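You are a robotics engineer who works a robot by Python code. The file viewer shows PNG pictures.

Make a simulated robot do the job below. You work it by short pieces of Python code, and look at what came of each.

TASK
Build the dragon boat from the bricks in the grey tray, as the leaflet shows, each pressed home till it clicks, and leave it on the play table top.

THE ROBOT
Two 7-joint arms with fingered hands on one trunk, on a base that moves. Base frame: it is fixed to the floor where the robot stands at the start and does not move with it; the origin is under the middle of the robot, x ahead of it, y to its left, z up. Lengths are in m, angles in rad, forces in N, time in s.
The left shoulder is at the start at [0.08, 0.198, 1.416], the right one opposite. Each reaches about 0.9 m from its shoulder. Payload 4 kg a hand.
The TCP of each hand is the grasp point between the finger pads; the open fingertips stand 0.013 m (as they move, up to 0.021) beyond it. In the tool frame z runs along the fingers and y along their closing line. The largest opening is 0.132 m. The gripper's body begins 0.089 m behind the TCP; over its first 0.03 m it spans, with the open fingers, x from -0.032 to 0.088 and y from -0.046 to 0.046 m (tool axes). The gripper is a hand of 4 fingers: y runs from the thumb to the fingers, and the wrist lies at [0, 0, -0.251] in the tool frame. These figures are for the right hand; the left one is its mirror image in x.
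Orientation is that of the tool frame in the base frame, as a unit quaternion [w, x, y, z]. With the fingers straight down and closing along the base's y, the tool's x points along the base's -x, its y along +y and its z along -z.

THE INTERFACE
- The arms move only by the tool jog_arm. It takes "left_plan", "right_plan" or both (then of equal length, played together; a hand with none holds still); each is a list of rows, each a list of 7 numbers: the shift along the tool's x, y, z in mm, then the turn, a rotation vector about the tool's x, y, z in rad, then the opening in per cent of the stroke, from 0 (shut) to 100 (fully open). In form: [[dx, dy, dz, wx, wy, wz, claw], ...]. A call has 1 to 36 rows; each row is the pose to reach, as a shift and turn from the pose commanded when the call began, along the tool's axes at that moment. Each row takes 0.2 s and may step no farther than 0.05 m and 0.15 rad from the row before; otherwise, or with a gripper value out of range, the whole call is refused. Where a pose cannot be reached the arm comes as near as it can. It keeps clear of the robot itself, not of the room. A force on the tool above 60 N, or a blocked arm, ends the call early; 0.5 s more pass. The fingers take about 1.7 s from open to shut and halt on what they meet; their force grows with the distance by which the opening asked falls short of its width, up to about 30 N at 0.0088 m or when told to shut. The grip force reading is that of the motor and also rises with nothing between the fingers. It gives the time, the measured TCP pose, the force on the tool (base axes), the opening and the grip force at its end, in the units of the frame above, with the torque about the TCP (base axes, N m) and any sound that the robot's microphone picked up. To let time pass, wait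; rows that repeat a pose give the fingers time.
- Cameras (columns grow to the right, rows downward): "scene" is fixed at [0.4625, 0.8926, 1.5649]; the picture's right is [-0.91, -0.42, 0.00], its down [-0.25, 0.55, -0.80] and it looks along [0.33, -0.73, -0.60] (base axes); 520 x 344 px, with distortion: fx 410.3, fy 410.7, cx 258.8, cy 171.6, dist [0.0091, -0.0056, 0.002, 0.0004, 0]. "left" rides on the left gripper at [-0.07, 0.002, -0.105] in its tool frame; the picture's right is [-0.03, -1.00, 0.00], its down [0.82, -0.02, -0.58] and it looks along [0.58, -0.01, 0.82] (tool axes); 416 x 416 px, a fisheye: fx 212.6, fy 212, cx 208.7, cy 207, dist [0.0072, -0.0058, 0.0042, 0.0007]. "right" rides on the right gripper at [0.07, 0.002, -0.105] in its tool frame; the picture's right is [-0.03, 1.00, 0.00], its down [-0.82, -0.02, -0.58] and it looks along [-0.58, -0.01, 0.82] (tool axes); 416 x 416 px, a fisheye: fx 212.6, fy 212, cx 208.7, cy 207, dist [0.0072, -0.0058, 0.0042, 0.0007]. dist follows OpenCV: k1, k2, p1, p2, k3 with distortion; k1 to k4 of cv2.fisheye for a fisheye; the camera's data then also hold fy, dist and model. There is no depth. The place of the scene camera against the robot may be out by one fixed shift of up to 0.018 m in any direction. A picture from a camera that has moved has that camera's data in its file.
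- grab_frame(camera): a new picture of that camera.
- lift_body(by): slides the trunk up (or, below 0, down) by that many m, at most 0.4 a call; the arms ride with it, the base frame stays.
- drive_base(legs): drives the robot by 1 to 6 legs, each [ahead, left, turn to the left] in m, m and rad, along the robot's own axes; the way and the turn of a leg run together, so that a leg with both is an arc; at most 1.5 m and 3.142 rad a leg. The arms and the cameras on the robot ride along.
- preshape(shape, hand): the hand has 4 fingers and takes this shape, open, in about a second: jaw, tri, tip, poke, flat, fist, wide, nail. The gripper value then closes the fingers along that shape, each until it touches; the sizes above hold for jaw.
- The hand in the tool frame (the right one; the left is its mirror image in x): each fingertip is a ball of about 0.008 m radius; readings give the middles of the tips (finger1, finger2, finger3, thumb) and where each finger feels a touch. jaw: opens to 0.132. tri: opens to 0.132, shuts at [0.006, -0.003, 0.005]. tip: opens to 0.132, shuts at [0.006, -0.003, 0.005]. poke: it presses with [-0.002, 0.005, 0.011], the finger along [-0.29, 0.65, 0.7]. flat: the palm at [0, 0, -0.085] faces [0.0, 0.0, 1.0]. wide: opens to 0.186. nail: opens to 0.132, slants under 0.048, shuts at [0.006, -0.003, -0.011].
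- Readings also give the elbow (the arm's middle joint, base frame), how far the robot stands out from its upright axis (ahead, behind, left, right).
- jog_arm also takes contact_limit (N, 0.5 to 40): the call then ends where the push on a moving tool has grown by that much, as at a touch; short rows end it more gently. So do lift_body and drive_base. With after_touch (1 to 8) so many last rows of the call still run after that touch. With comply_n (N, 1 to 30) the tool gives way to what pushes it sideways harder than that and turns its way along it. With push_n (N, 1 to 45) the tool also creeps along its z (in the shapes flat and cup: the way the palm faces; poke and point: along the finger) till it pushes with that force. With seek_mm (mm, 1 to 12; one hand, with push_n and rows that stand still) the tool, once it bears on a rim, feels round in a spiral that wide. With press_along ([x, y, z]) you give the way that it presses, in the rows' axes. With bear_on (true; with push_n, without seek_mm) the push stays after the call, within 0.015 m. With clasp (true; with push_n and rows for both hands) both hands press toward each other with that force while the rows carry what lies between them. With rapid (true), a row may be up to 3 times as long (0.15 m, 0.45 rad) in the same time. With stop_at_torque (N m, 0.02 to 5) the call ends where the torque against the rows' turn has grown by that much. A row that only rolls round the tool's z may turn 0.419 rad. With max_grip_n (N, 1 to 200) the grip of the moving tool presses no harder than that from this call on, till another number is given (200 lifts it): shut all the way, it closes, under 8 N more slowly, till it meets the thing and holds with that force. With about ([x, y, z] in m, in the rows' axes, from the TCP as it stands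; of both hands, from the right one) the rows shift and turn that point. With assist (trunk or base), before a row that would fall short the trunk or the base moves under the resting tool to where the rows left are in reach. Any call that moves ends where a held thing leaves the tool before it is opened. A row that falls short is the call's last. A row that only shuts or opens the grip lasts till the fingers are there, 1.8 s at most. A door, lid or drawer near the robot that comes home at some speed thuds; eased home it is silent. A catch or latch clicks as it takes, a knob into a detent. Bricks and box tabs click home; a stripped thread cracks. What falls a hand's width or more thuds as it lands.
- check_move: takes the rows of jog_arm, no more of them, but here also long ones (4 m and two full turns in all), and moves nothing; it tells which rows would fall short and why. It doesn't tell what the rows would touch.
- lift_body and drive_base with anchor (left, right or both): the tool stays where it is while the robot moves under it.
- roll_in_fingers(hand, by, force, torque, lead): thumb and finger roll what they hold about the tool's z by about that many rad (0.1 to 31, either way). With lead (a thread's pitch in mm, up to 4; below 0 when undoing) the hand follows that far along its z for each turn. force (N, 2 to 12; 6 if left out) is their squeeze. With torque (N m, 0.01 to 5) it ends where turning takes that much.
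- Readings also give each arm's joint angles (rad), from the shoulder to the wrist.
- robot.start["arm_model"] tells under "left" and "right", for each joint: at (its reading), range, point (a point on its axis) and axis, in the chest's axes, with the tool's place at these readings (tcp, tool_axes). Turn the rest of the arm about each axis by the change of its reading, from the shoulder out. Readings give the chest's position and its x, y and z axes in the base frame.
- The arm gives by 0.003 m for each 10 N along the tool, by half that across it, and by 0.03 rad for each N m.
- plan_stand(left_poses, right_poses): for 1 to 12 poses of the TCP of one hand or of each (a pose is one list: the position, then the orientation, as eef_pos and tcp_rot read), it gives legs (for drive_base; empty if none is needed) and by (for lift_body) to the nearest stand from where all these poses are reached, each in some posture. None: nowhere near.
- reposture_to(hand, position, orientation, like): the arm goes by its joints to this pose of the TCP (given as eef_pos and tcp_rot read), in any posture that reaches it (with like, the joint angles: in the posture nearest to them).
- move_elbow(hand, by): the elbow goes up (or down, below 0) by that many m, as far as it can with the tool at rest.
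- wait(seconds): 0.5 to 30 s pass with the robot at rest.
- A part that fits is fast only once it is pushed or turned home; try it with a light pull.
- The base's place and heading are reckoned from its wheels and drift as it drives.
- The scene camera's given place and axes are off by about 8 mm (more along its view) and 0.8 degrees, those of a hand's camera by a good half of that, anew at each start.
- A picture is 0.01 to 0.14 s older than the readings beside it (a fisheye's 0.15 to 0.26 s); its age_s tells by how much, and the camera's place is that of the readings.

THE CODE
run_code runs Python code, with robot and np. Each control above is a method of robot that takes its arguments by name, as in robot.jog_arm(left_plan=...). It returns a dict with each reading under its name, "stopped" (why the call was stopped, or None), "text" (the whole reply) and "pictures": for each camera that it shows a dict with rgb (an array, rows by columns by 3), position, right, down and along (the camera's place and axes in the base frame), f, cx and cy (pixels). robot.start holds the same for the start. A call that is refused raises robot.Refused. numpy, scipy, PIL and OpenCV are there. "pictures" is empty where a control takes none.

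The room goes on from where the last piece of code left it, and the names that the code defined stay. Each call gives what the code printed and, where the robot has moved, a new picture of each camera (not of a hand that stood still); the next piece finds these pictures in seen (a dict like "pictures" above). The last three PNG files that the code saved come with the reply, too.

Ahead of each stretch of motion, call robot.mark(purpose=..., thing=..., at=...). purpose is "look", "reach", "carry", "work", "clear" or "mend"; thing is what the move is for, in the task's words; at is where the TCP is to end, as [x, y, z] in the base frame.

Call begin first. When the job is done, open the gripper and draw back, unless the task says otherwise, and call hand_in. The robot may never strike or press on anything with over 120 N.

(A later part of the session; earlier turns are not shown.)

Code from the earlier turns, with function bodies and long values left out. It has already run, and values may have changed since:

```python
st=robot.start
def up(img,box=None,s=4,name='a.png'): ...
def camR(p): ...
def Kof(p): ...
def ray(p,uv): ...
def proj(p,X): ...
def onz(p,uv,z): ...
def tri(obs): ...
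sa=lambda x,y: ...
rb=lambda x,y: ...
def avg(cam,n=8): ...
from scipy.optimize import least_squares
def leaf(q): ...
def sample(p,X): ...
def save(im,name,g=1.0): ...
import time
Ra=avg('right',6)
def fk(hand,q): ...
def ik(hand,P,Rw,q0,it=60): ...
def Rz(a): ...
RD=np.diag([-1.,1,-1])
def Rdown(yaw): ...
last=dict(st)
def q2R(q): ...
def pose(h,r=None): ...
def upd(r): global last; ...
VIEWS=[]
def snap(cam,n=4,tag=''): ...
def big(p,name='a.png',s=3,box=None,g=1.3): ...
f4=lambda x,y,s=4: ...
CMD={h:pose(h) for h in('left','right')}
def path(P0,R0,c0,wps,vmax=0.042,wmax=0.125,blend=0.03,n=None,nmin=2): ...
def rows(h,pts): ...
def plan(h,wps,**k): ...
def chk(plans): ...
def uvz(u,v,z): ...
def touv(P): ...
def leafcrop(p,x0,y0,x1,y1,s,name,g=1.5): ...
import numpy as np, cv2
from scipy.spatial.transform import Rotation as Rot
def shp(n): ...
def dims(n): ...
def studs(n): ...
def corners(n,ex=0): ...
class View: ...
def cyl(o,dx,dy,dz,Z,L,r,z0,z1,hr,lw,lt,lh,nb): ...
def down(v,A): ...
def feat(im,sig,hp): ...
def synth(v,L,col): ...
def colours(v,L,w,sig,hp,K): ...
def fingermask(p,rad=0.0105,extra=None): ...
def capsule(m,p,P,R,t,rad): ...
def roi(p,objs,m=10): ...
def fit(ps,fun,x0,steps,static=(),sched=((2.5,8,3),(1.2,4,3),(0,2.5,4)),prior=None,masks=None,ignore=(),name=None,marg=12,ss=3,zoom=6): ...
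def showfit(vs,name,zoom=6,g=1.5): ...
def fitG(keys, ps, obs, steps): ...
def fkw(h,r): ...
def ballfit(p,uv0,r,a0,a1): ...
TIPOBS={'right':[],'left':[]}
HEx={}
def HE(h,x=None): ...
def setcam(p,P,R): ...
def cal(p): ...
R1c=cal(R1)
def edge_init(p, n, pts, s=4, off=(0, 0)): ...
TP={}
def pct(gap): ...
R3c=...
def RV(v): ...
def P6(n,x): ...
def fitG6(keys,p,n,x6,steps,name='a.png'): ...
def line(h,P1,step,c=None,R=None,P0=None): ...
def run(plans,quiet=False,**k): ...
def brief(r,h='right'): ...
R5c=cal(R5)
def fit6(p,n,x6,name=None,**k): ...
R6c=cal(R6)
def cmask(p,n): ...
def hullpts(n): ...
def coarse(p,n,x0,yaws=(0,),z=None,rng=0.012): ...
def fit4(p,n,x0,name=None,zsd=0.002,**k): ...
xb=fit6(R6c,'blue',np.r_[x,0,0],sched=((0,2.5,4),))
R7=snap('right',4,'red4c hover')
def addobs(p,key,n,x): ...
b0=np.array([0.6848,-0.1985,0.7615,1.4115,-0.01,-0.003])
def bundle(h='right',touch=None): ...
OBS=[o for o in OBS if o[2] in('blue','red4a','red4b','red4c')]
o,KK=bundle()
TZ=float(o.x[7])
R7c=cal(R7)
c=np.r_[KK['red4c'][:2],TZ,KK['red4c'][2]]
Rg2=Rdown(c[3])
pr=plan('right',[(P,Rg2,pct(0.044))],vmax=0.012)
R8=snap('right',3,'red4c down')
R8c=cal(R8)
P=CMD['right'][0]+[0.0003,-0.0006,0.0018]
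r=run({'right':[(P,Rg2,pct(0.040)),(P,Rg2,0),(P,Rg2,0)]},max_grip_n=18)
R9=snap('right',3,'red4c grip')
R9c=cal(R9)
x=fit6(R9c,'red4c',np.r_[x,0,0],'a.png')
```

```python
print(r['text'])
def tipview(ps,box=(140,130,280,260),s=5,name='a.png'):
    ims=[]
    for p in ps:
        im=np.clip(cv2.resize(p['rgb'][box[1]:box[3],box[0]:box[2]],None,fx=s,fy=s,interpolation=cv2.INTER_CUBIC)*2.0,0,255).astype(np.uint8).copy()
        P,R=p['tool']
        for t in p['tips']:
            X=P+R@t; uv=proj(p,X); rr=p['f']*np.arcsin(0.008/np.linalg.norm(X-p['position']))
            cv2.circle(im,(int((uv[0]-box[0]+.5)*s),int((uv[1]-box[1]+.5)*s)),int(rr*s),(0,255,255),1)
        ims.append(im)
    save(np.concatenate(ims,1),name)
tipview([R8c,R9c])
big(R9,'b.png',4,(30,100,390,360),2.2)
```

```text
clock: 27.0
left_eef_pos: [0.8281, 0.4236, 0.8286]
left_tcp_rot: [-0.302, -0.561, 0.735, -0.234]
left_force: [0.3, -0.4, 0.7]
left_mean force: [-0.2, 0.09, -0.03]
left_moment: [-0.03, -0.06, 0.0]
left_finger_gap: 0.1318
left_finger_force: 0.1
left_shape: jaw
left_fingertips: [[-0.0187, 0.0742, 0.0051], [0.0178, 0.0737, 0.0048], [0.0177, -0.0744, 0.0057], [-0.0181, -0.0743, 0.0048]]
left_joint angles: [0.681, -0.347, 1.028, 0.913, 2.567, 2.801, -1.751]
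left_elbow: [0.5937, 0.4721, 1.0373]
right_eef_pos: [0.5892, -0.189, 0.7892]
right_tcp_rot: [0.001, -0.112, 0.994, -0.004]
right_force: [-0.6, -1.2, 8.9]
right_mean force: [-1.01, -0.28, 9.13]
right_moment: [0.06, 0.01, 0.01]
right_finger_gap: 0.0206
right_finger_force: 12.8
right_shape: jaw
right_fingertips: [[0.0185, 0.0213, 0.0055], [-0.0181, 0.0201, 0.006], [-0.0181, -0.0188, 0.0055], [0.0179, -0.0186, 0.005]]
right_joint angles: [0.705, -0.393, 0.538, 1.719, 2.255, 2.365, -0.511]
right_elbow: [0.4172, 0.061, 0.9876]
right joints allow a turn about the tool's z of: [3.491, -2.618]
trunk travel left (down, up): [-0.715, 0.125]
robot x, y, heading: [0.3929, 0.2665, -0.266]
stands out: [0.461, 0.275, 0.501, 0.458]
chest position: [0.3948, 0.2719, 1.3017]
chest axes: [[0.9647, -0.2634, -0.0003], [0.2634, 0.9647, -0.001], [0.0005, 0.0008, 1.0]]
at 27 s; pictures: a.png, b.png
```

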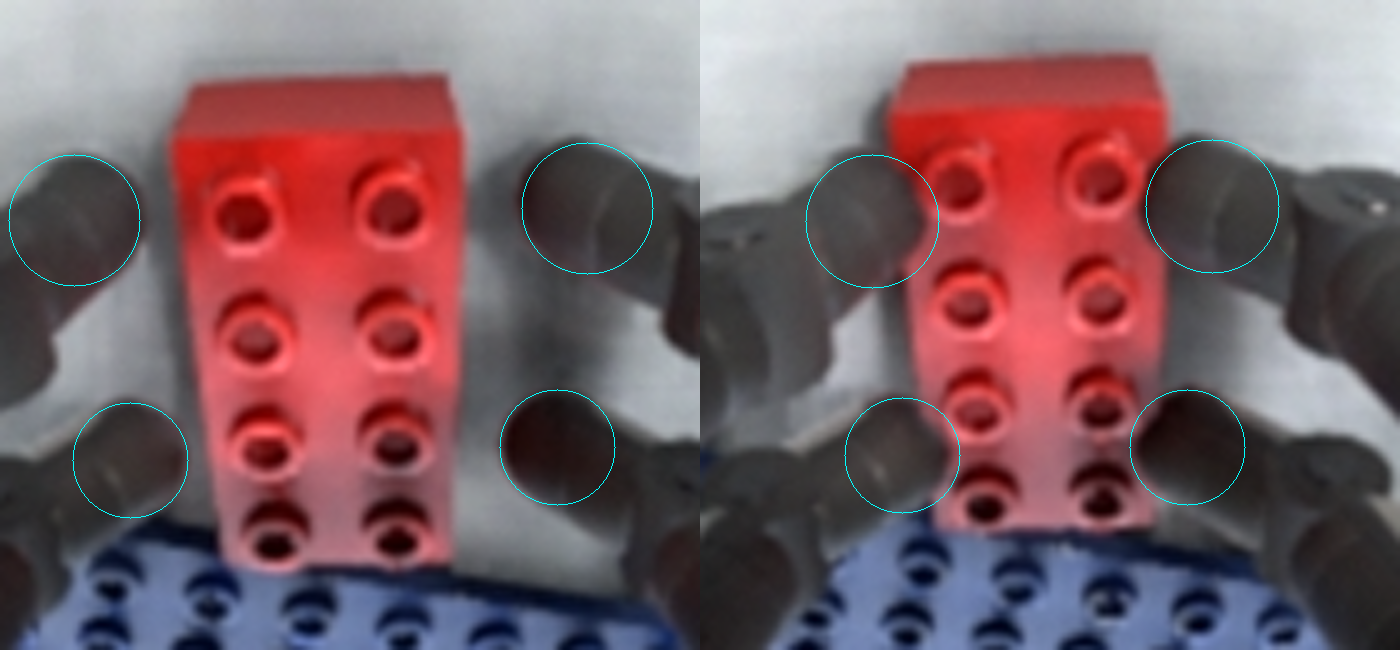

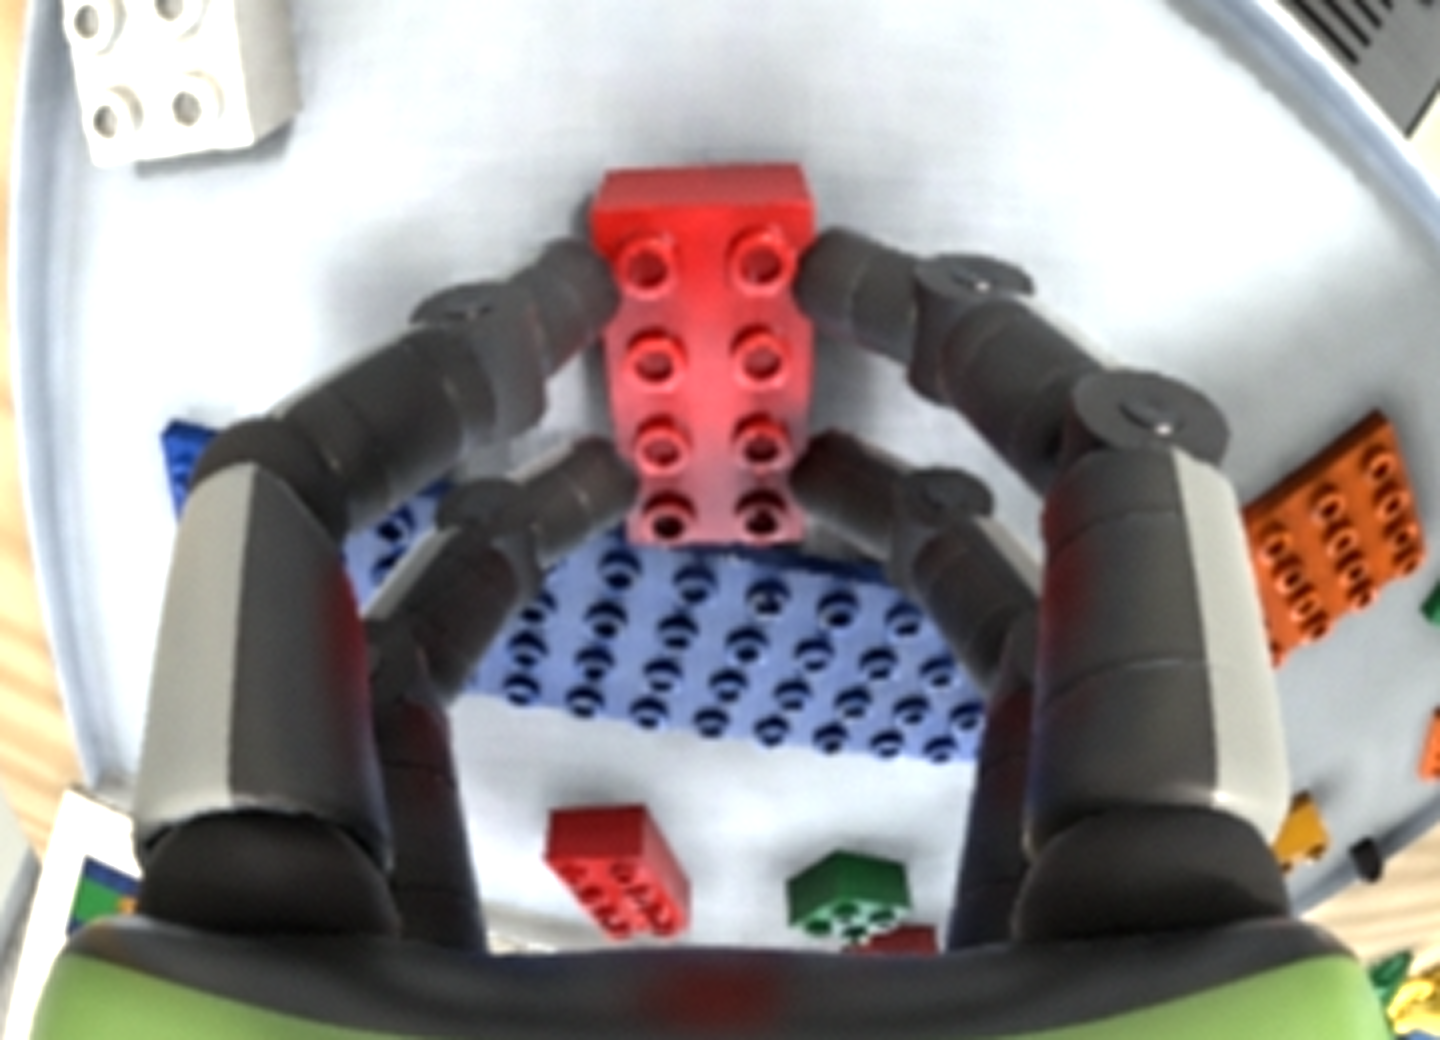

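```python
robot.mark(purpose='mend',thing='red 2x4 brick',at=list(map(float,P)))
r=run({'right':[(P+[0,0,0.004],Rg2,pct(0.034)),(P+[0,0,0.002],Rg2,pct(0.041)),(P+[0,0,-0.001],Rg2,pct(0.041)),(P+[0,0,-0.001],Rg2,pct(0.041))]}); print(r['right_fingertips'])
P=CMD['right'][0]
R10=snap('right',3,'red4c reopen'); R10c=cal(R10); x=fit6(R10c,'red4c',x); print(((x[:3]-R10c['tool'][0])@R10c['tool'][1]*1000).round(1))
r=run({'right':[(P,Rg2,0),(P,Rg2,0)]},max_grip_n=6); print(r['right_fingertips'])
R11=snap('right',3,'red4c grip6'); R11c=cal(R11); x=fit6(R11c,'red4c',x); print(((x[:3]-R11c['tool'][0])@R11c['tool'][1]*1000).round(1))
tipview([R10c,R11c])
```

```text
t 28.3 right pos [ 0.5901 -0.1898  0.7935] cmd-meas mm [ -1.    2.1 -11. ] rot [32.  6.  4.] F [0.8, -1.7, 15.5] M [-0.21, 0.04, 0.02] gap 0.0431 grip 4.5 stopped None
[[0.018, 0.0274, 0.0046], [-0.018, 0.0283, 0.0063], [-0.0189, -0.0301, 0.0041], [0.0179, -0.0276, 0.0043]]
red4c [ 0.5908 -0.1809  0.7558  0.3079  0.1815  0.0971] [ 0.44  0.24  0.62  5.31 11.12 10.01] [(1.73, 0.08)]
[-2.5 10.  38.1]
t 29.2 right pos [ 0.5897 -0.1899  0.7922] cmd-meas mm [-0.6  2.2 -9.7] rot [24.  3.  2.] F [1.2, -5.6, 17.0] M [-0.11, 0.01, 0.04] gap 0.0281 grip 6.6 stopped None
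   | left_mean force: [-0.02, 0.42, 0.27]
   | right_mean force: [1.39, -4.12, 19.72]
[[0.018, 0.0128, 0.0024], [-0.0182, 0.0111, 0.0015], [-0.0179, -0.0163, 0.0025], [0.0186, -0.018, 0.0024]]
red4c [ 0.586  -0.174   0.7615  0.3312  0.4363  0.2259] [0.24 0.12 0.41 3.67 7.29 5.74] [(1.92, 0.23)]
[ 0.9 18.  30.9]
at 29 s; pictures: scene, right, a.png
```

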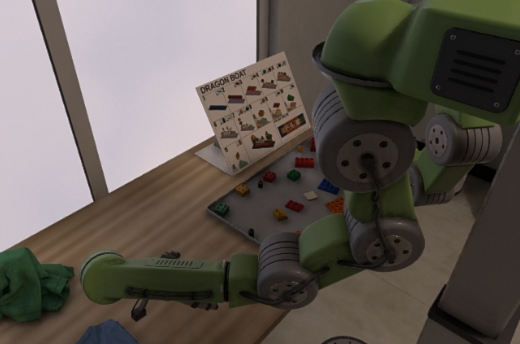

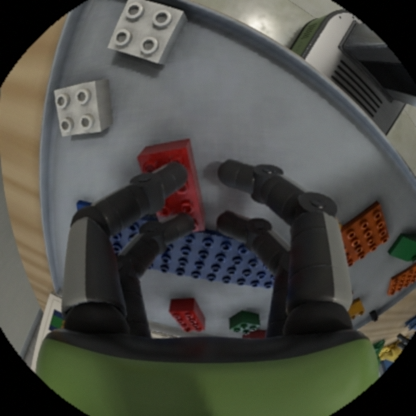

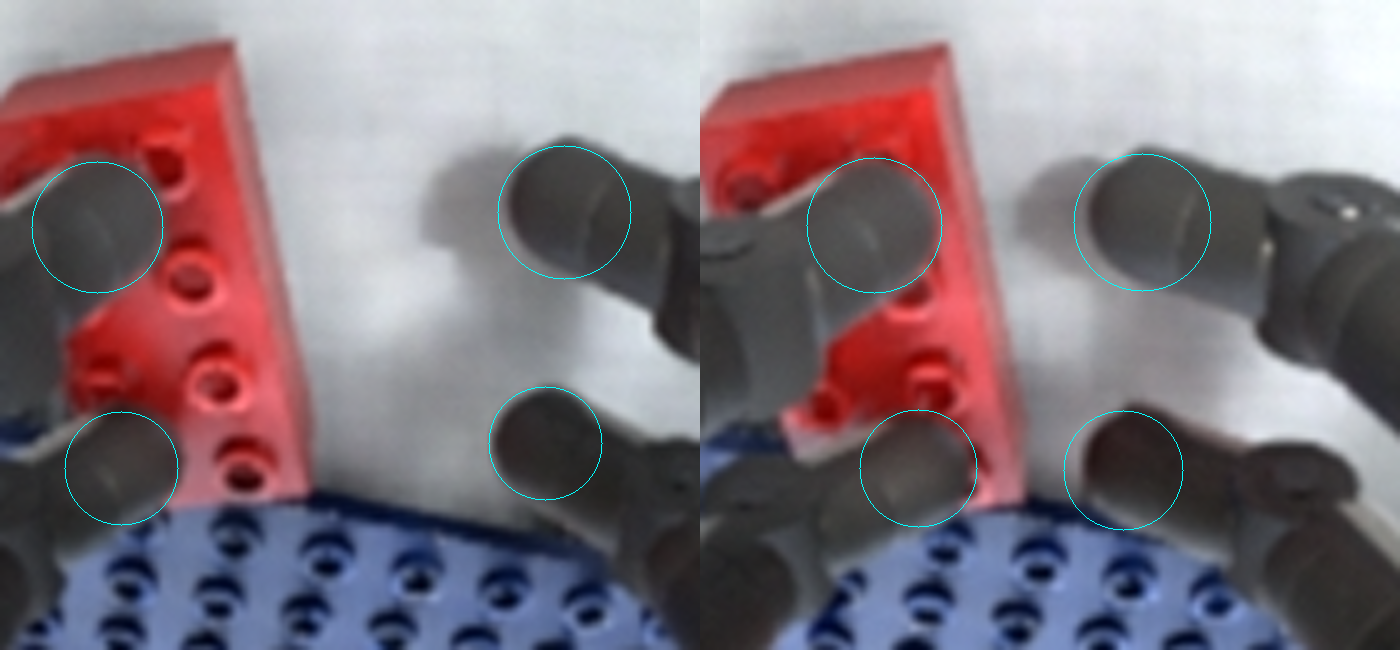

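```python
P=CMD['right'][0]; g=pct(0.028)
r=run({'right':[(P+[0,0,0.008],Rg2,g),(P+[0,0,0.018],Rg2,g),(P+[0,0,0.027],Rg2,g),(P+[0.001,-0.004,0.029],Rg2,pct(0.040)),(P+[0.003,-0.014,0.028],Rg2,pct(0.050)),(P+[0.004,-0.019,0.027],Rg2,pct(0.050))]}); print(r['right_fingertips'])
R12=snap('right',3,'red4c hover2'); R12c=cal(R12)
x=fit4(R12c,'red4c',coarse(R12c,'red4c',c+[0.004,-0.02,0,0]),'a.png'); c=x.copy()
xb=fit6(R12c,'blue',xb)
```

```text
t 31.0 right pos [ 0.5931 -0.2048  0.8108] cmd-meas mm [-0.  -1.9 -1.3] rot [-4. -2.  4.] F [-0.5, -0.7, -0.1] M [0.03, 0.01, 0.0] gap 0.0498 grip 0.1 stopped None
[[0.0181, 0.0332, 0.0052], [-0.0179, 0.0328, 0.005], [-0.0183, -0.0326, 0.0045], [0.0188, -0.0339, 0.0048]]
red4c [ 0.6009 -0.225   0.7624  0.2755] [0.07 0.03 0.14 1.46] [(3.26, 0.55)]
blue [ 0.6691 -0.1903  0.7628  1.5257 -0.0019  0.0039] [0.06 0.02 0.06 0.86 1.03 1.11] [(3.6, 0.77)]
at 31 s; pictures: scene, right, a.png
```

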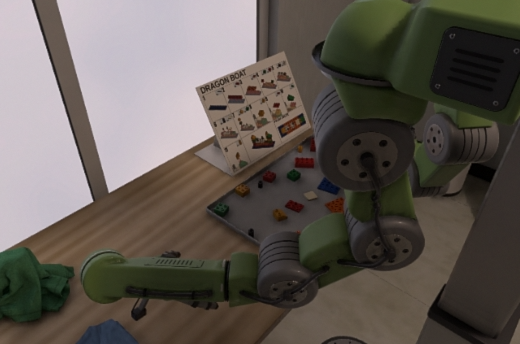

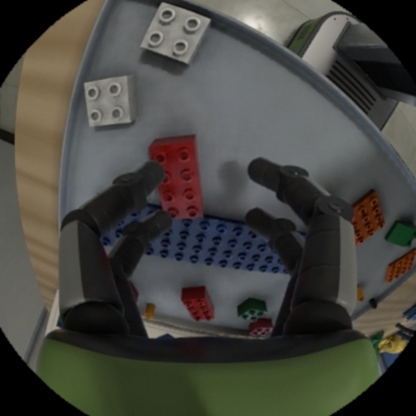

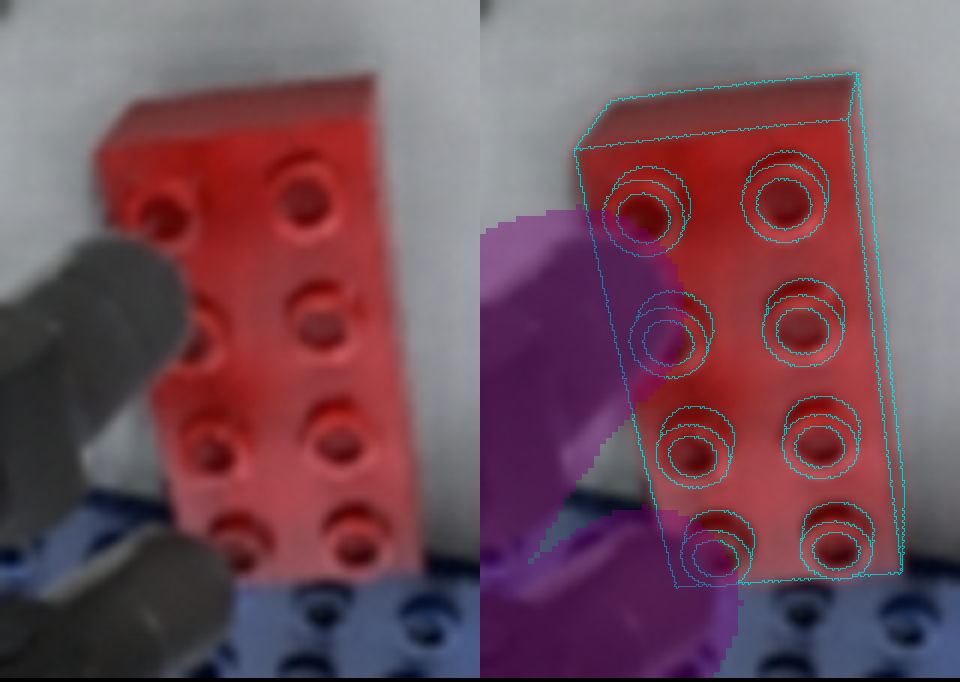

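```python
def resync(h,ps):
    """fold the steady offset between aim and measured place into the tracked aim"""
    CMD[h]=(CMD[h][0]+ps,CMD[h][1])
Rg2=Rdown(c[3]); P=np.array([c[0],c[1],TZ+0.0160])-0.003*np.array([np.cos(c[3]),np.sin(c[3]),0])
P+=np.array([0,-0.0008,-0.0005])
pr=plan('right',[(P+[0,0,0.026],Rg2,pct(0.046)),(P,Rg2,pct(0.043))],vmax=0.012,blend=0.006)
r=run({'right':pr+[pr[-1]]})
R13=snap('right',3,'red4c down2'); R13c=cal(R13); x=fit6(R13c,'red4c',np.r_[c,0,0]); d=((x[:3]-R13c['tool'][0])@R13c['tool'][1]*1000).round(1); print(d)
if abs(d[1])<3 and np.linalg.norm(r['right_force'])<2.5 and 14<d[2]<18.5:
    r=run({'right':[(P,Rg2,0),(P,Rg2,0)]},max_grip_n=6); print(r['right_fingertips'])
    R14=snap('right',3,'red4c grip6'); R14c=cal(R14); x=fit6(R14c,'red4c',x); print(((x[:3]-R14c['tool'][0])@R14c['tool'][1]*1000).round(1))
    tipview([R13c,R14c])
```

```text
t 32.5 right pos [ 0.5964 -0.2255  0.7791] cmd-meas mm [ 1.7 -1.1 -0.8] rot [ 1. -4. -4.] F [0.3, 0.6, 0.8] M [0.02, 0.03, 0.0] gap 0.0437 grip 0.1 stopped None
red4c [ 0.6001 -0.2247  0.7611  0.2723 -0.0137 -0.0128] [0.1  0.07 0.11 1.04 2.77 2.07] [(4.62, 0.63)]
[-3.9 -0.7 18. ]
t 34.0 right pos [ 0.5958 -0.2266  0.782 ] cmd-meas mm [ 2.3 -0.  -3.7] rot [ 6. -1. -4.] F [-2.0, 0.9, 16.2] M [-0.01, -0.07, -0.05] gap 0.0198 grip 6.4 stopped None
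   | left_mean force: [0.09, -0.06, -0.11]
   | right_mean force: [-0.4, -0.13, 5.12]
   | right_touch: [[0.0179, 0.0158, 0.0052], [-0.018, 0.0157, 0.0067], [-0.0181, -0.0161, 0.0063], [0.0176, -0.0158, 0.005]]
[[0.018, 0.0195, 0.0045], [-0.0176, 0.0194, 0.0054], [-0.0183, -0.0192, 0.0061], [0.0175, -0.0185, 0.0053]]
red4c [ 0.6004 -0.2245  0.7617  0.2783 -0.0027 -0.0057] [0.1  0.08 0.11 1.15 3.09 2.17] [(4.18, 0.63)]
[-3.5  0.6 20.3]
at 34 s; pictures: scene, right, a.png
```

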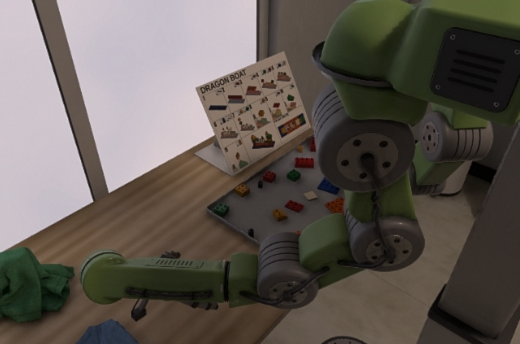

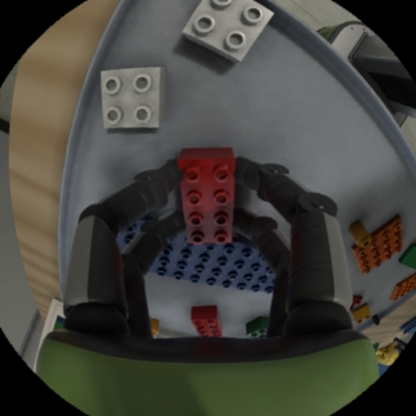

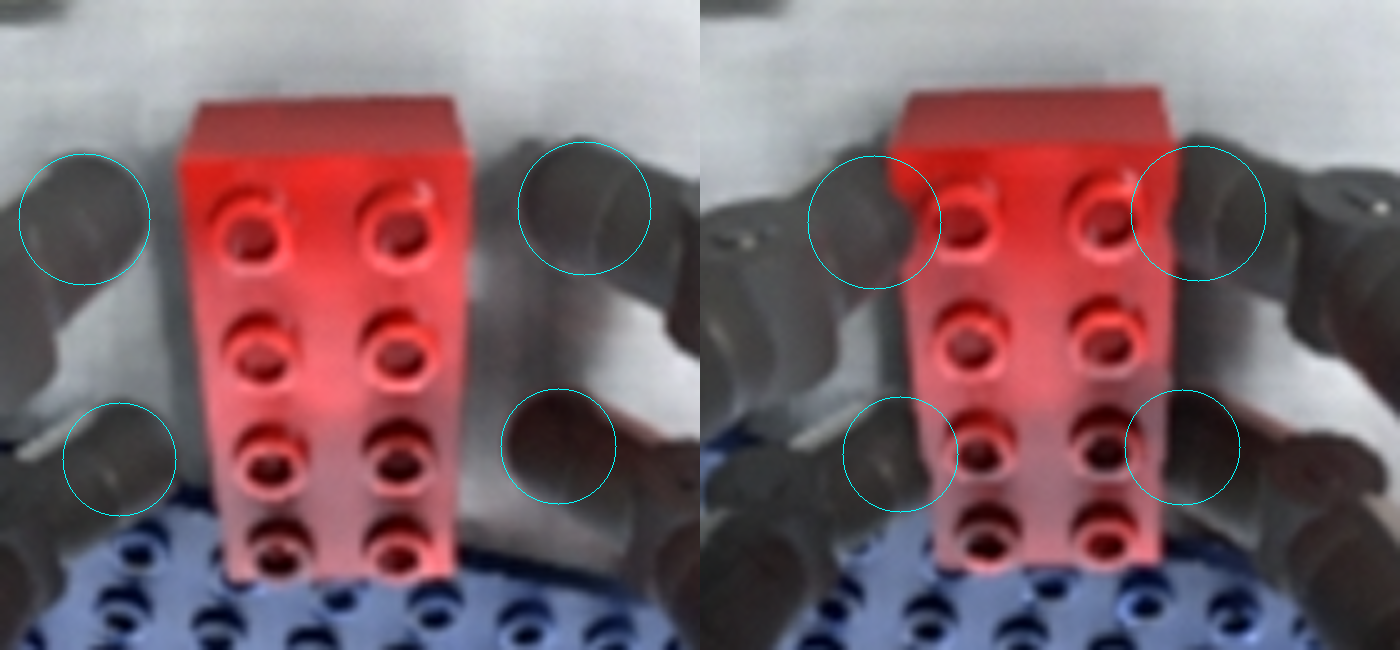

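```python
def inhand(pc,x):
    o=P6('x',np.r_[x,0,0][:6]); P,R=pc['tool']; return (o[1]-P)@R, R.T@o[2]
def x6of(P,R):
    yaw=np.arctan2(R[1,0],R[0,0]); t=Rot.from_matrix(R@Rz(-yaw)).as_rotvec(); return np.r_[P,yaw,t[0],t[1]]
ih=inhand(R14c,x)
tgt=np.array([xb[0],xb[1],TZ+0.0064])
robot.mark(purpose='carry',thing='red 2x4 brick',at=list(map(float,tgt+[0,0,0.021])))
r=run({'right':plan('right',[(P+[0,0,0.024],Rg2,0)],vmax=0.007)}); print(r['right_fingertips'])
R15=snap('right',3,'red4c lifted'); R15c=cal(R15); Pt,Rt=R15c['tool']
x=fit6(R15c,'red4c',x6of(Pt+Rt@ih[0],Rt@ih[1]),'a.png'); ih=inhand(R15c,x); print((ih[0]*1000).round(1))
```

```text
t 35.5 right pos [ 0.5975 -0.2262  0.8024] cmd-meas mm [ 0.6 -0.4 -0.1] rot [ 3. -4. -4.] F [0.2, 0.3, 0.8] M [0.0, 0.01, -0.02] gap 0.0176 grip 5.6 stopped None
   | right_touch: [[0.0176, 0.0157, 0.0061], [-0.0181, 0.0163, 0.0057], [-0.0187, -0.0159, 0.0064], [0.0178, -0.0164, 0.0067]]
[[0.0177, 0.0176, 0.0058], [-0.0185, 0.018, 0.0065], [-0.0182, -0.0178, 0.0063], [0.0183, -0.0178, 0.006]]
red4c [ 0.6008 -0.2247  0.7824  0.2713 -0.0115 -0.0029] [0.08 0.06 0.1  1.09 2.62 1.83] [(3.34, 0.61)]
[-3.6  0.2 20.3]
at 36 s; pictures: scene, right, a.png
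```

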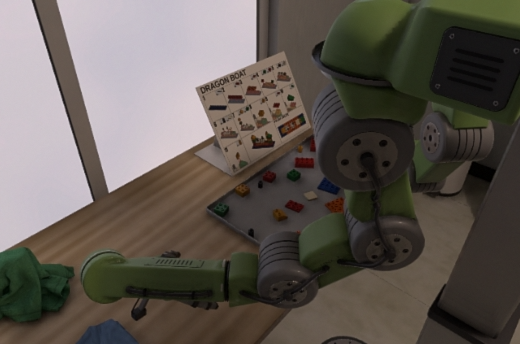

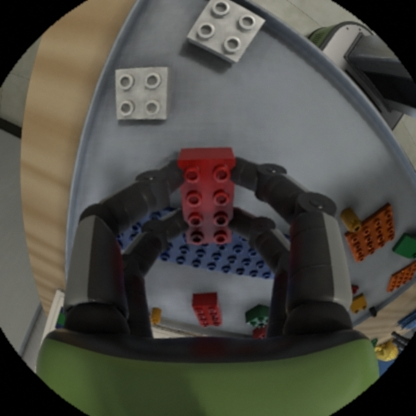

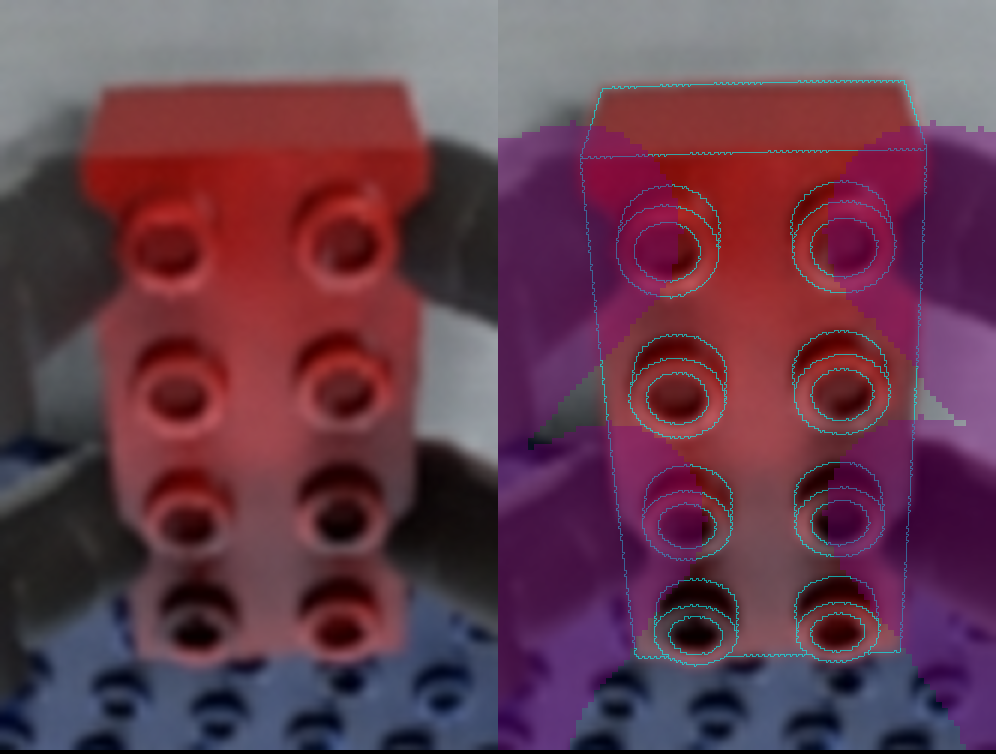

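```python
def toolfor(Pb,Rb,ih):
    R=Rb@ih[1].T; return Pb-R@ih[0],R
def level(ih):
    # in-hand pose with the tilt taken out
    R=RD@ih[1]; return ih[0],RD.T@Rz(np.arctan2(R[1,0],R[0,0]))
Pt,Rt=toolfor(tgt+[0,0,0.012],Rz(xb[3]),level(ih))
P0=CMD['right'][0]
pr=plan('right',[((P0+Pt)/2+[0,0,0.006],Rdown((c[3]+xb[3])/2),0),(Pt,Rt,0)])
r=run({'right':pr},max_grip_n=3.5); print(r['right_fingertips'])
R16=snap('right',3,'red4c over'); R16c=cal(R16); Pt,Rt=R16c['tool']
xh=x6of(Pt+Rt@ih[0],Rt@ih[1])
xp,sd,info,vs=fit([R16c],lambda x:[P6('blue',x)],xb,[2e-4,2e-4,3e-4,.003,.004,.004],ignore=[P6('red4c',xh)]); print(xp,info)
xh,sd,info,vs=fit([R16c],lambda x:[P6('red4c',x)],xh,[2e-4,2e-4,3e-4,.006,.008,.008],static=[P6('blue',xp)],name='a.png'); print(xh,sd,info)
ih=inhand(R16c,xh); print((ih[0]*1000).round(1))
```

```text
t 38.4 right pos [ 0.6691 -0.1919  0.8004] cmd-meas mm [ 0.  -2.   1.1] rot [-0. -3. -2.] F [-0.1, -0.1, -0.4] M [-0.06, -0.03, 0.01] gap 0.0174 grip 3.4 stopped None
   | right_touch: [[0.0178, 0.0157, 0.007], [-0.0186, 0.0163, 0.0061], [-0.0177, -0.0153, 0.0054], [0.0173, -0.0149, 0.0062]]
[[0.0186, 0.0197, 0.0061], [-0.0185, 0.018, 0.0065], [-0.0182, -0.0178, 0.0063], [0.0183, -0.0178, 0.006]]
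[ 6.69641252e-01 -1.88414577e-01  7.62907886e-01  1.54039165e+00
 -2.64900676e-03 -1.74998514e-04] [(2.76, 0.65)]
[ 6.69705109e-01 -1.88318831e-01  7.80659381e-01  1.52266164e+00
 -8.31551903e-04 -1.48018679e-02] [7.47842994e-05 9.25029597e-05 1.02667484e-04 1.16161643e-03
 1.69662629e-03 3.24708752e-03] [(2.35, 0.67)]
[-3.2 -0.  20.2]
at 38 s; pictures: scene, right, a.png
```

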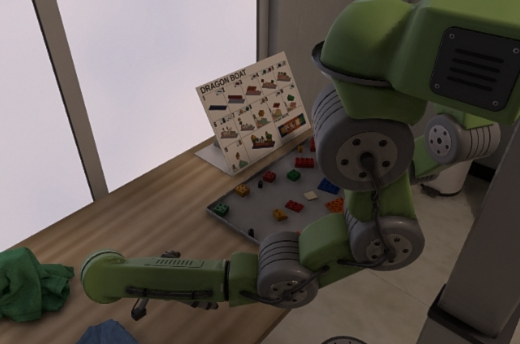

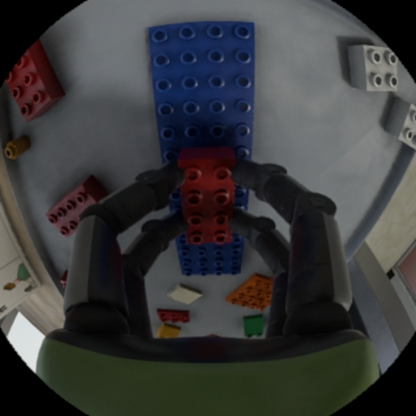

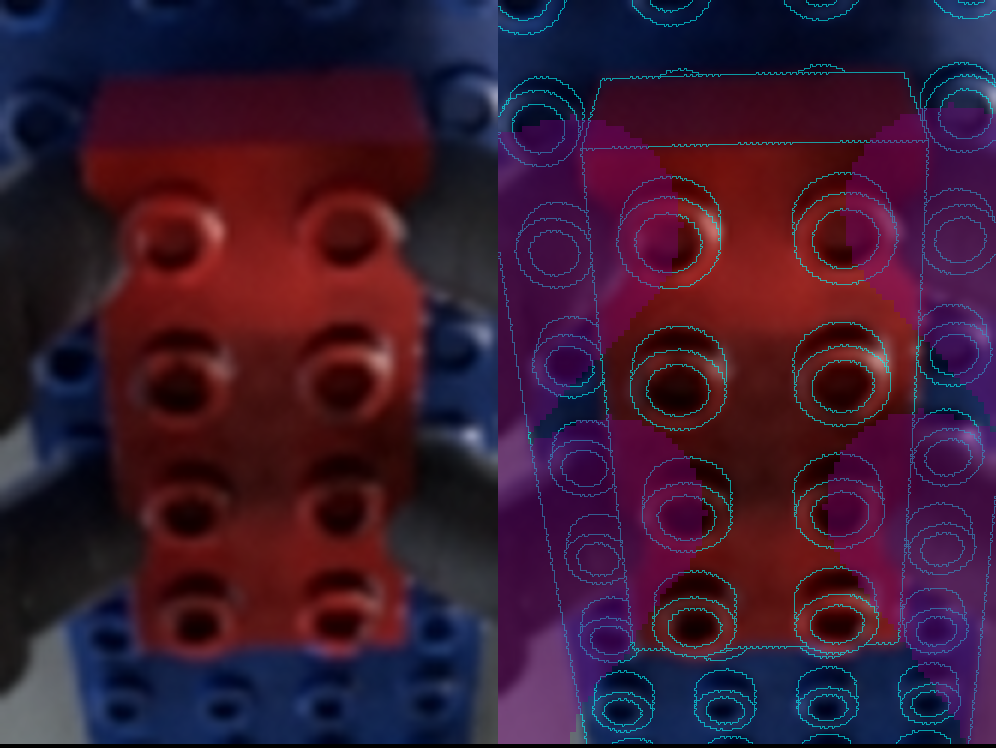

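```python
def corrected(Pb,Rb,Pd,yawd,h='right'):
    """aim that brings the held part from (Pb,Rb) to Pd with heading yawd"""
    P0,R0=CMD[h]; dy=(yawd-np.arctan2(Rb[1,0],Rb[0,0])+np.pi)%(2*np.pi)-np.pi; Q=Rz(dy)
    return Pd+Q@(P0-Pb),Q@R0
_,Pb,Rb=P6('red4c',xh); _,Pp,Rp=P6('blue',xp)
Pd=Pp+Rp@np.array([0,0,0.0064+0.0065])
Pt,Rt=corrected(Pb,Rb,Pd,xp[3])
robot.mark(purpose='work',thing='red 2x4 brick',at=list(map(float,Pt-[0,0,0.0065])))
r=run({'right':[(Pt+[0,0,0.002],Rt,0),(Pt,Rt,0),(Pt,Rt,0)]},max_grip_n=7)
def both(pc,xp,xh,n,name='a.png'):
    xp,sd,info,vs=fit([pc],lambda x:[P6('blue',x)],xp,[2e-4,2e-4,3e-4,.003,.004,.004],ignore=[P6(n,xh)],sched=((1.2,4,3),(0,2.5,4)))
    xh,sd,info2,vs=fit([pc],lambda x:[P6(n,x)],xh,[2e-4,2e-4,3e-4,.006,.008,.008],static=[P6('blue',xp)],name=name)
    _,Pb,Rb=P6(n,xh); _,Pp,Rp=P6('blue',xp)
    print('plate',xp.round(4),'rel mm',((Pb-Pp)@Rp*1000).round(2),'rot',(Rot.from_matrix(Rp.T@Rb).as_rotvec()*1000).round(0),'inhand',(inhand(pc,xh)[0]*1000).round(1),info,info2)
    return xp,xh
R17=snap('right',3,'red4c near'); R17c=cal(R17); Pq,Rq=R17c['tool']
xp,xh=both(R17c,xp,x6of(Pq+Rq@ih[0],Rq@ih[1]),'red4c')
```

```text
t 39.2 right pos [ 0.6689 -0.1944  0.7979] cmd-meas mm [ 0.2  0.4 -1.2] rot [-0. -3.  2.] F [1.3, 1.0, -0.5] M [0.01, -0.01, -0.01] gap 0.017 grip 6.9 stopped None
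   | right_touch: [[0.0176, 0.0159, 0.0058], [-0.0182, 0.0163, 0.0058], [-0.0178, -0.0155, 0.006], [0.0176, -0.0162, 0.0057]]
plate [ 0.6695 -0.1894  0.7626  1.5254 -0.0022 -0.0029] rel mm [ 0.24  0.02 14.38] rot [-13. -20.  15.] inhand [-3.8 -0.1 20.4] [(2.73, 0.63)] [(2.39, 0.65)]
at 39 s; pictures: scene, right, a.png
```

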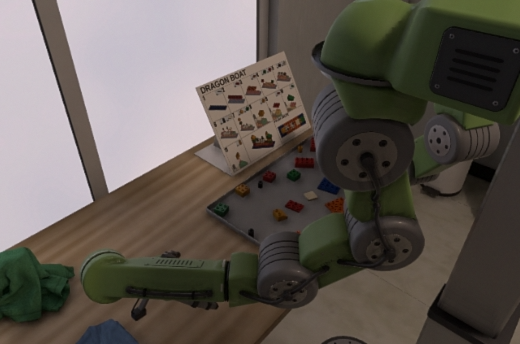

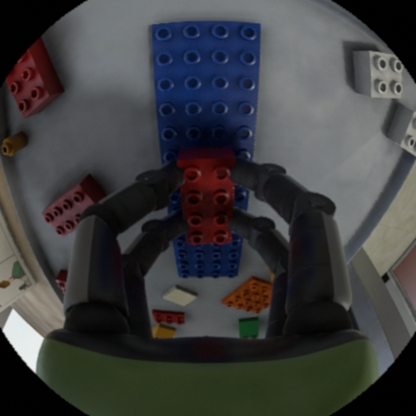

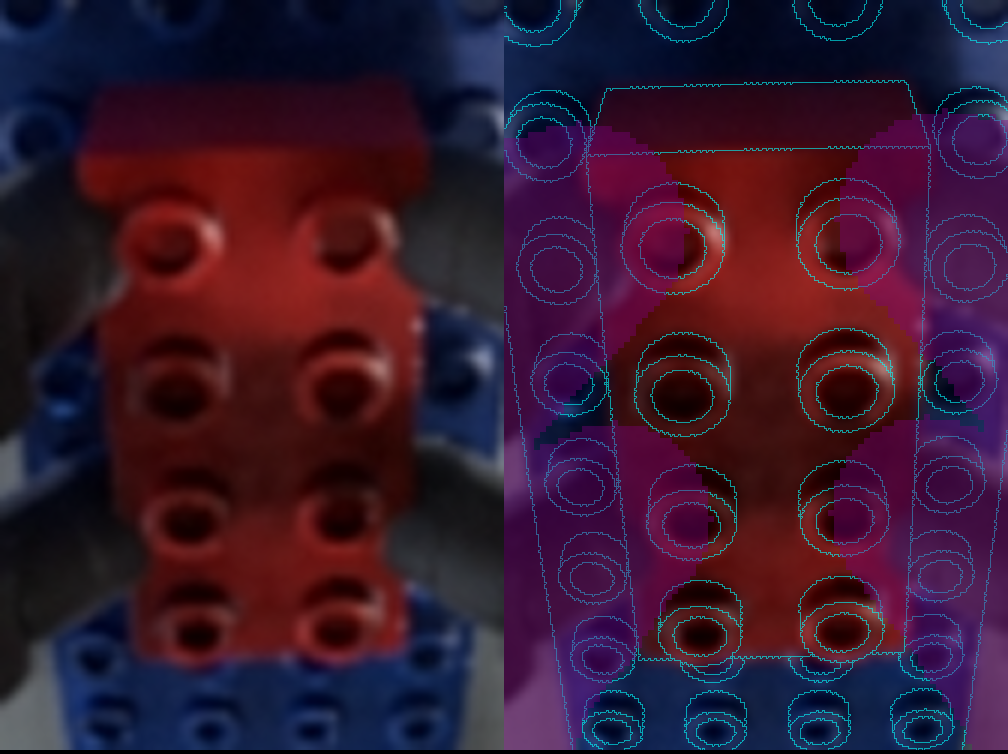

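```python
R18=snap('right',3,'red4c near2'); R18c=cal(R18); print(R18['age_s'],R18['position'],R17['position'],np.abs(R18['rgb']-R17['rgb']).mean())
xp,xh=both(R18c,xp,xh,'red4c',None)
print(robot.grab_frame(camera='right')['text'])
```

```text
0.235 [ 0.6651 -0.2617  0.9017] [ 0.6651 -0.2617  0.9017] 0.4851397
plate [ 0.6695 -0.1894  0.7626  1.5255 -0.0021 -0.0031] rel mm [ 0.18 -0.02 14.46] rot [-14. -20.  15.] inhand [-3.7 -0.2 20.3] [(2.73, 0.63)] [(2.36, 0.65)]
taken
at 39 s; pictures: none, as the robot has not moved
```

```python
_,Pb,Rb=P6('red4c',xh); _,Pp,Rp=P6('blue',xp)
Pt,Rt=corrected(Pb,Rb,Pp+Rp@np.array([0,0,0.0064+0.0055]),xp[3])
r=run({'right':[(Pt,Rt,0)]})
r=run({'right':[(Pt,Rt,0)]*8},push_n=12); print(r['right_fingertips'])
def snap(cam,n=3,tag=''):
    time.sleep(0.7)
    p=avg(cam,n); p['cam']=cam; p['tag']=tag
    if cam!='scene':
        p['tcp']=pose(cam); p['tips']=np.array(last[cam+'_fingertips']); p['q']=np.array(last[cam+'_joint angles'])
    VIEWS.append(p); return p
R19=snap('right',3,'red4c pressed'); R19c=cal(R19); Pq,Rq=R19c['tool']
xp,xh=both(R19c,xp,x6of(Pq+Rq@ih[0],Rq@ih[1]),'red4c')
```

```text
t 39.8 right pos [ 0.668  -0.195   0.7957] cmd-meas mm [ 1.1  0.8 -1.6] rot [-1. -1. -5.] F [0.5, 0.6, 0.5] M [0.01, -0.03, -0.01] gap 0.017 grip 7.2 stopped None
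   | right_touch: [[0.0182, 0.0157, 0.0066], [-0.0177, 0.016, 0.0054], [-0.0178, -0.0159, 0.0064], [0.0181, -0.0163, 0.0056]]
t 41.6 right pos [ 0.67   -0.1932  0.7925] cmd-meas mm [-0.9 -1.   1.6] rot [ 4.  4. -5.] F [-0.4, 3.0, 19.4] M [-0.05, -0.06, -0.01] gap 0.0203 grip 6.9 stopped None
   | left_mean force: [0.0, -0.06, -0.05]
   | right_mean force: [0.17, 0.83, 10.24]
   | right_touch: [[0.0178, 0.0163, 0.0049], [-0.0171, 0.0162, 0.0053], [-0.0184, -0.0158, 0.0065], [0.0181, -0.015, 0.0051]]
[[0.0184, 0.0187, 0.0048], [-0.0183, 0.019, 0.0045], [-0.0182, -0.0178, 0.0063], [0.0179, -0.018, 0.0045]]
plate [ 0.6702 -0.1885  0.7633  1.539  -0.0021 -0.0028] rel mm [ 0.51 -0.22  6.99] rot [ -7. -44.  -5.] inhand [-3.9  0.2 22. ] [(2.9, 0.64)] [(2.5, 0.65)]
at 42 s; pictures: scene, right, a.png
```

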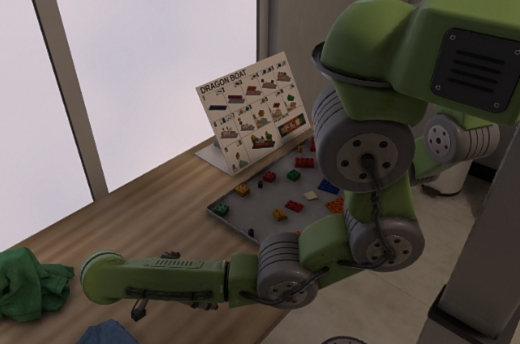

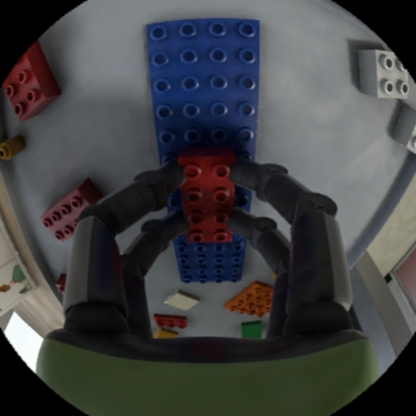

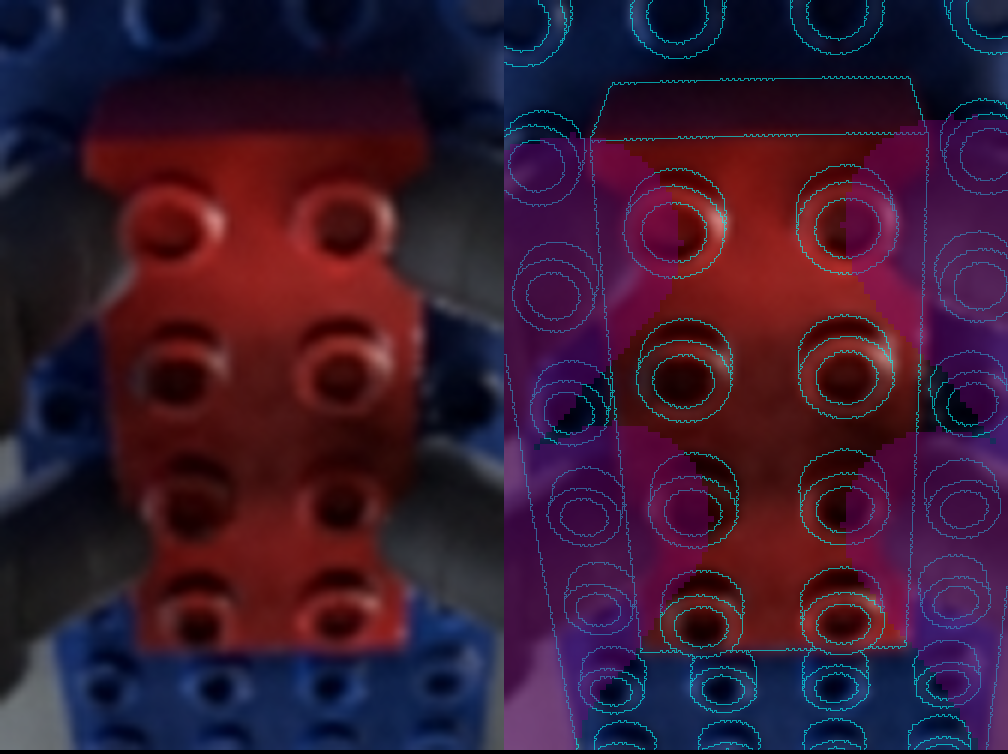

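```python
print(r['text'][-900:])
r=upd(robot.wait(seconds=0.5)); brief(r); print(r['right_fingertips'],R19['position'])
R20=snap('right',3,'red4c pressed'); R20c=cal(R20)
xp,xh=both(R20c,xp,xh,'red4c',None)
tipview([R18c,R20c],s=5,name='b.png')
```

```text
25]
right_tcp_rot: [0.0, -0.696, 0.718, -0.003]
right_force: [-0.4, 3.0, 19.4]
right_mean force: [0.17, 0.83, 10.24]
right_moment: [-0.05, -0.06, -0.01]
right_finger_gap: 0.0203
right_finger_force: 6.9
right_shape: jaw
right_fingertips: [[0.0184, 0.0187, 0.0048], [-0.0183, 0.019, 0.0045], [-0.0182, -0.0178, 0.0063], [0.0179, -0.018, 0.0045]]
right_touch: [[0.0178, 0.0163, 0.0049], [-0.0171, 0.0162, 0.0053], [-0.0184, -0.0158, 0.0065], [0.0181, -0.015, 0.0051]]
right_joint angles: [0.527, -0.293, 0.696, 1.422, 2.304, 2.299, -1.6]
right_elbow: [0.4553, 0.0226, 1.0046]
right joints allow a turn about the tool's z of: [4.712, -1.571]
trunk travel left (down, up): [-0.715, 0.125]
robot x, y, heading: [0.393, 0.2665, -0.266]
stands out: [0.461, 0.275, 0.501, 0.47]
chest position: [0.3955, 0.2727, 1.3033]
chest axes: [[0.9647, -0.2633, -0.0004], [0.2633, 0.9647, -0.0012], [0.0007, 0.0011, 1.0]]
t 42.1 right pos [ 0.6701 -0.1933  0.793 ] cmd-meas mm [-0.  -0.4 -6.3] rot [ 3.  3. -5.] F [0.2, 0.9, 7.8] M [0.0, 0.09, -0.02] gap 0.0202 grip 6.5 stopped None
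   | left_mean force: [-0.01, -0.16, -0.22]
   | right_mean force: [0.36, 2.07, 13.65]
[[0.0184, 0.0187, 0.0048], [-0.0183, 0.019, 0.0045], [-0.0182, -0.0178, 0.0063], [0.0179, -0.018, 0.0045]] [ 0.6651 -0.2601  0.8972]
plate [ 6.7030e-01 -1.8880e-01  7.6320e-01  1.5378e+00 -1.1000e-03 -2.0000e-04] rel mm [ 0.36 -0.08  6.73] rot [ -3. -28.  -4.] inhand [-3.6  0.3 22.9] [(2.85, 0.63)] [(2.36, 0.67)]
at 42 s; pictures: scene, b.png
```

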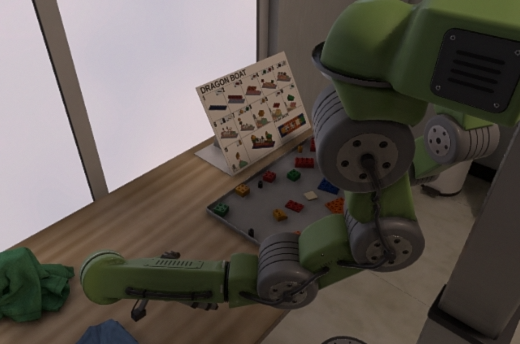

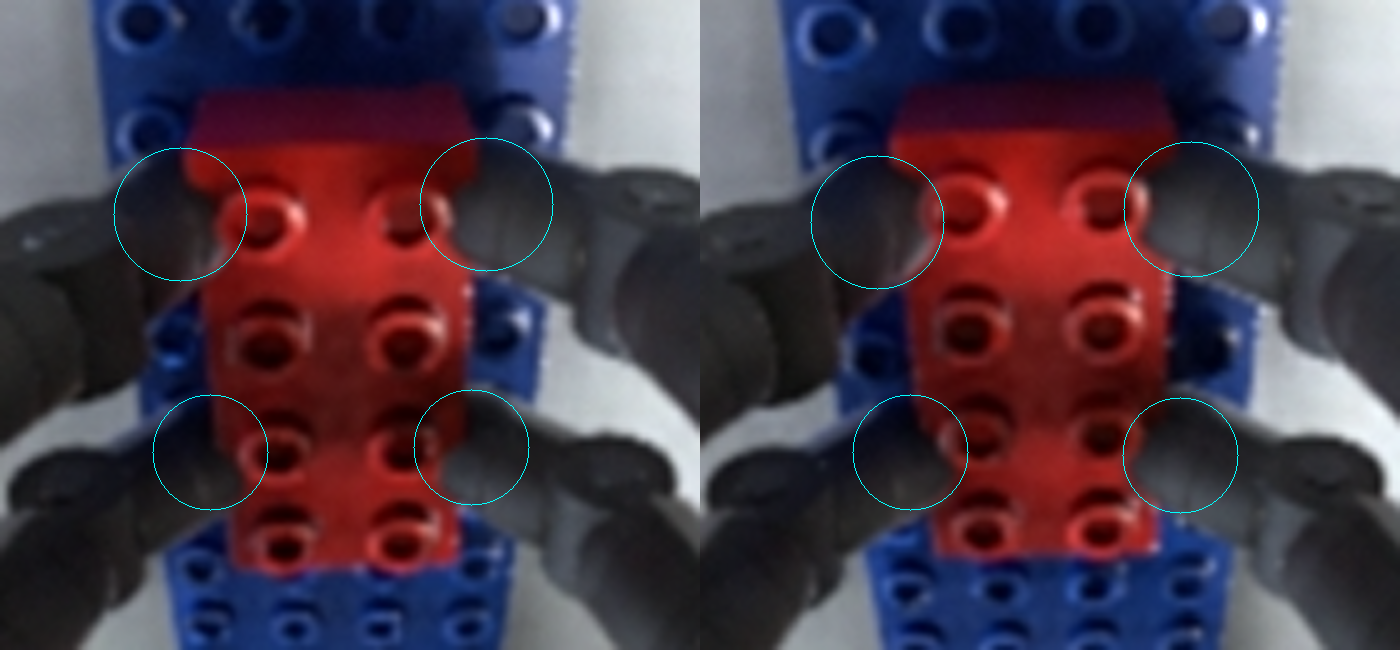

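```python
Pt,Rt=CMD['right']
r=run({'right':[(Pt,Rt,0)]*6},push_n=25); print(r['right_fingertips'],[k for k in r if k not in st])
R21=snap('right',3,'red4c pressed25'); R21c=cal(R21)
xp,xh=both(R21c,xp,xh,'red4c')
```

```text
t 43.6 right pos [ 0.6708 -0.1944  0.7865] cmd-meas mm [-0.7  0.7  0.2] rot [ 9.  6. -2.] F [1.9, 0.5, 14.2] M [-0.13, 0.07, -0.05] gap 0.021 grip 7.2 stopped None
   | left_mean force: [-0.04, -0.18, -0.06]
   | right_mean force: [-0.38, 1.65, 17.79]
   | heard: click, pop
[[0.0184, 0.0183, 0.0049], [-0.0183, 0.0181, 0.0055], [-0.0183, -0.0183, 0.0048], [0.0186, -0.017, 0.0054]] ['left_mean force', 'right_mean force', "right joints allow a turn about the tool's z of", 'heard']
plate [ 0.6713 -0.1912  0.7628  1.5441  0.0041 -0.003 ] rel mm [ 2.600e-01 -1.000e-02  1.042e+01] rot [-17.  73. -12.] inhand [-2.2  0.3 13.1] [(2.74, 0.64)] [(2.47, 0.7)]
at 45 s; pictures: scene, right, a.png
```

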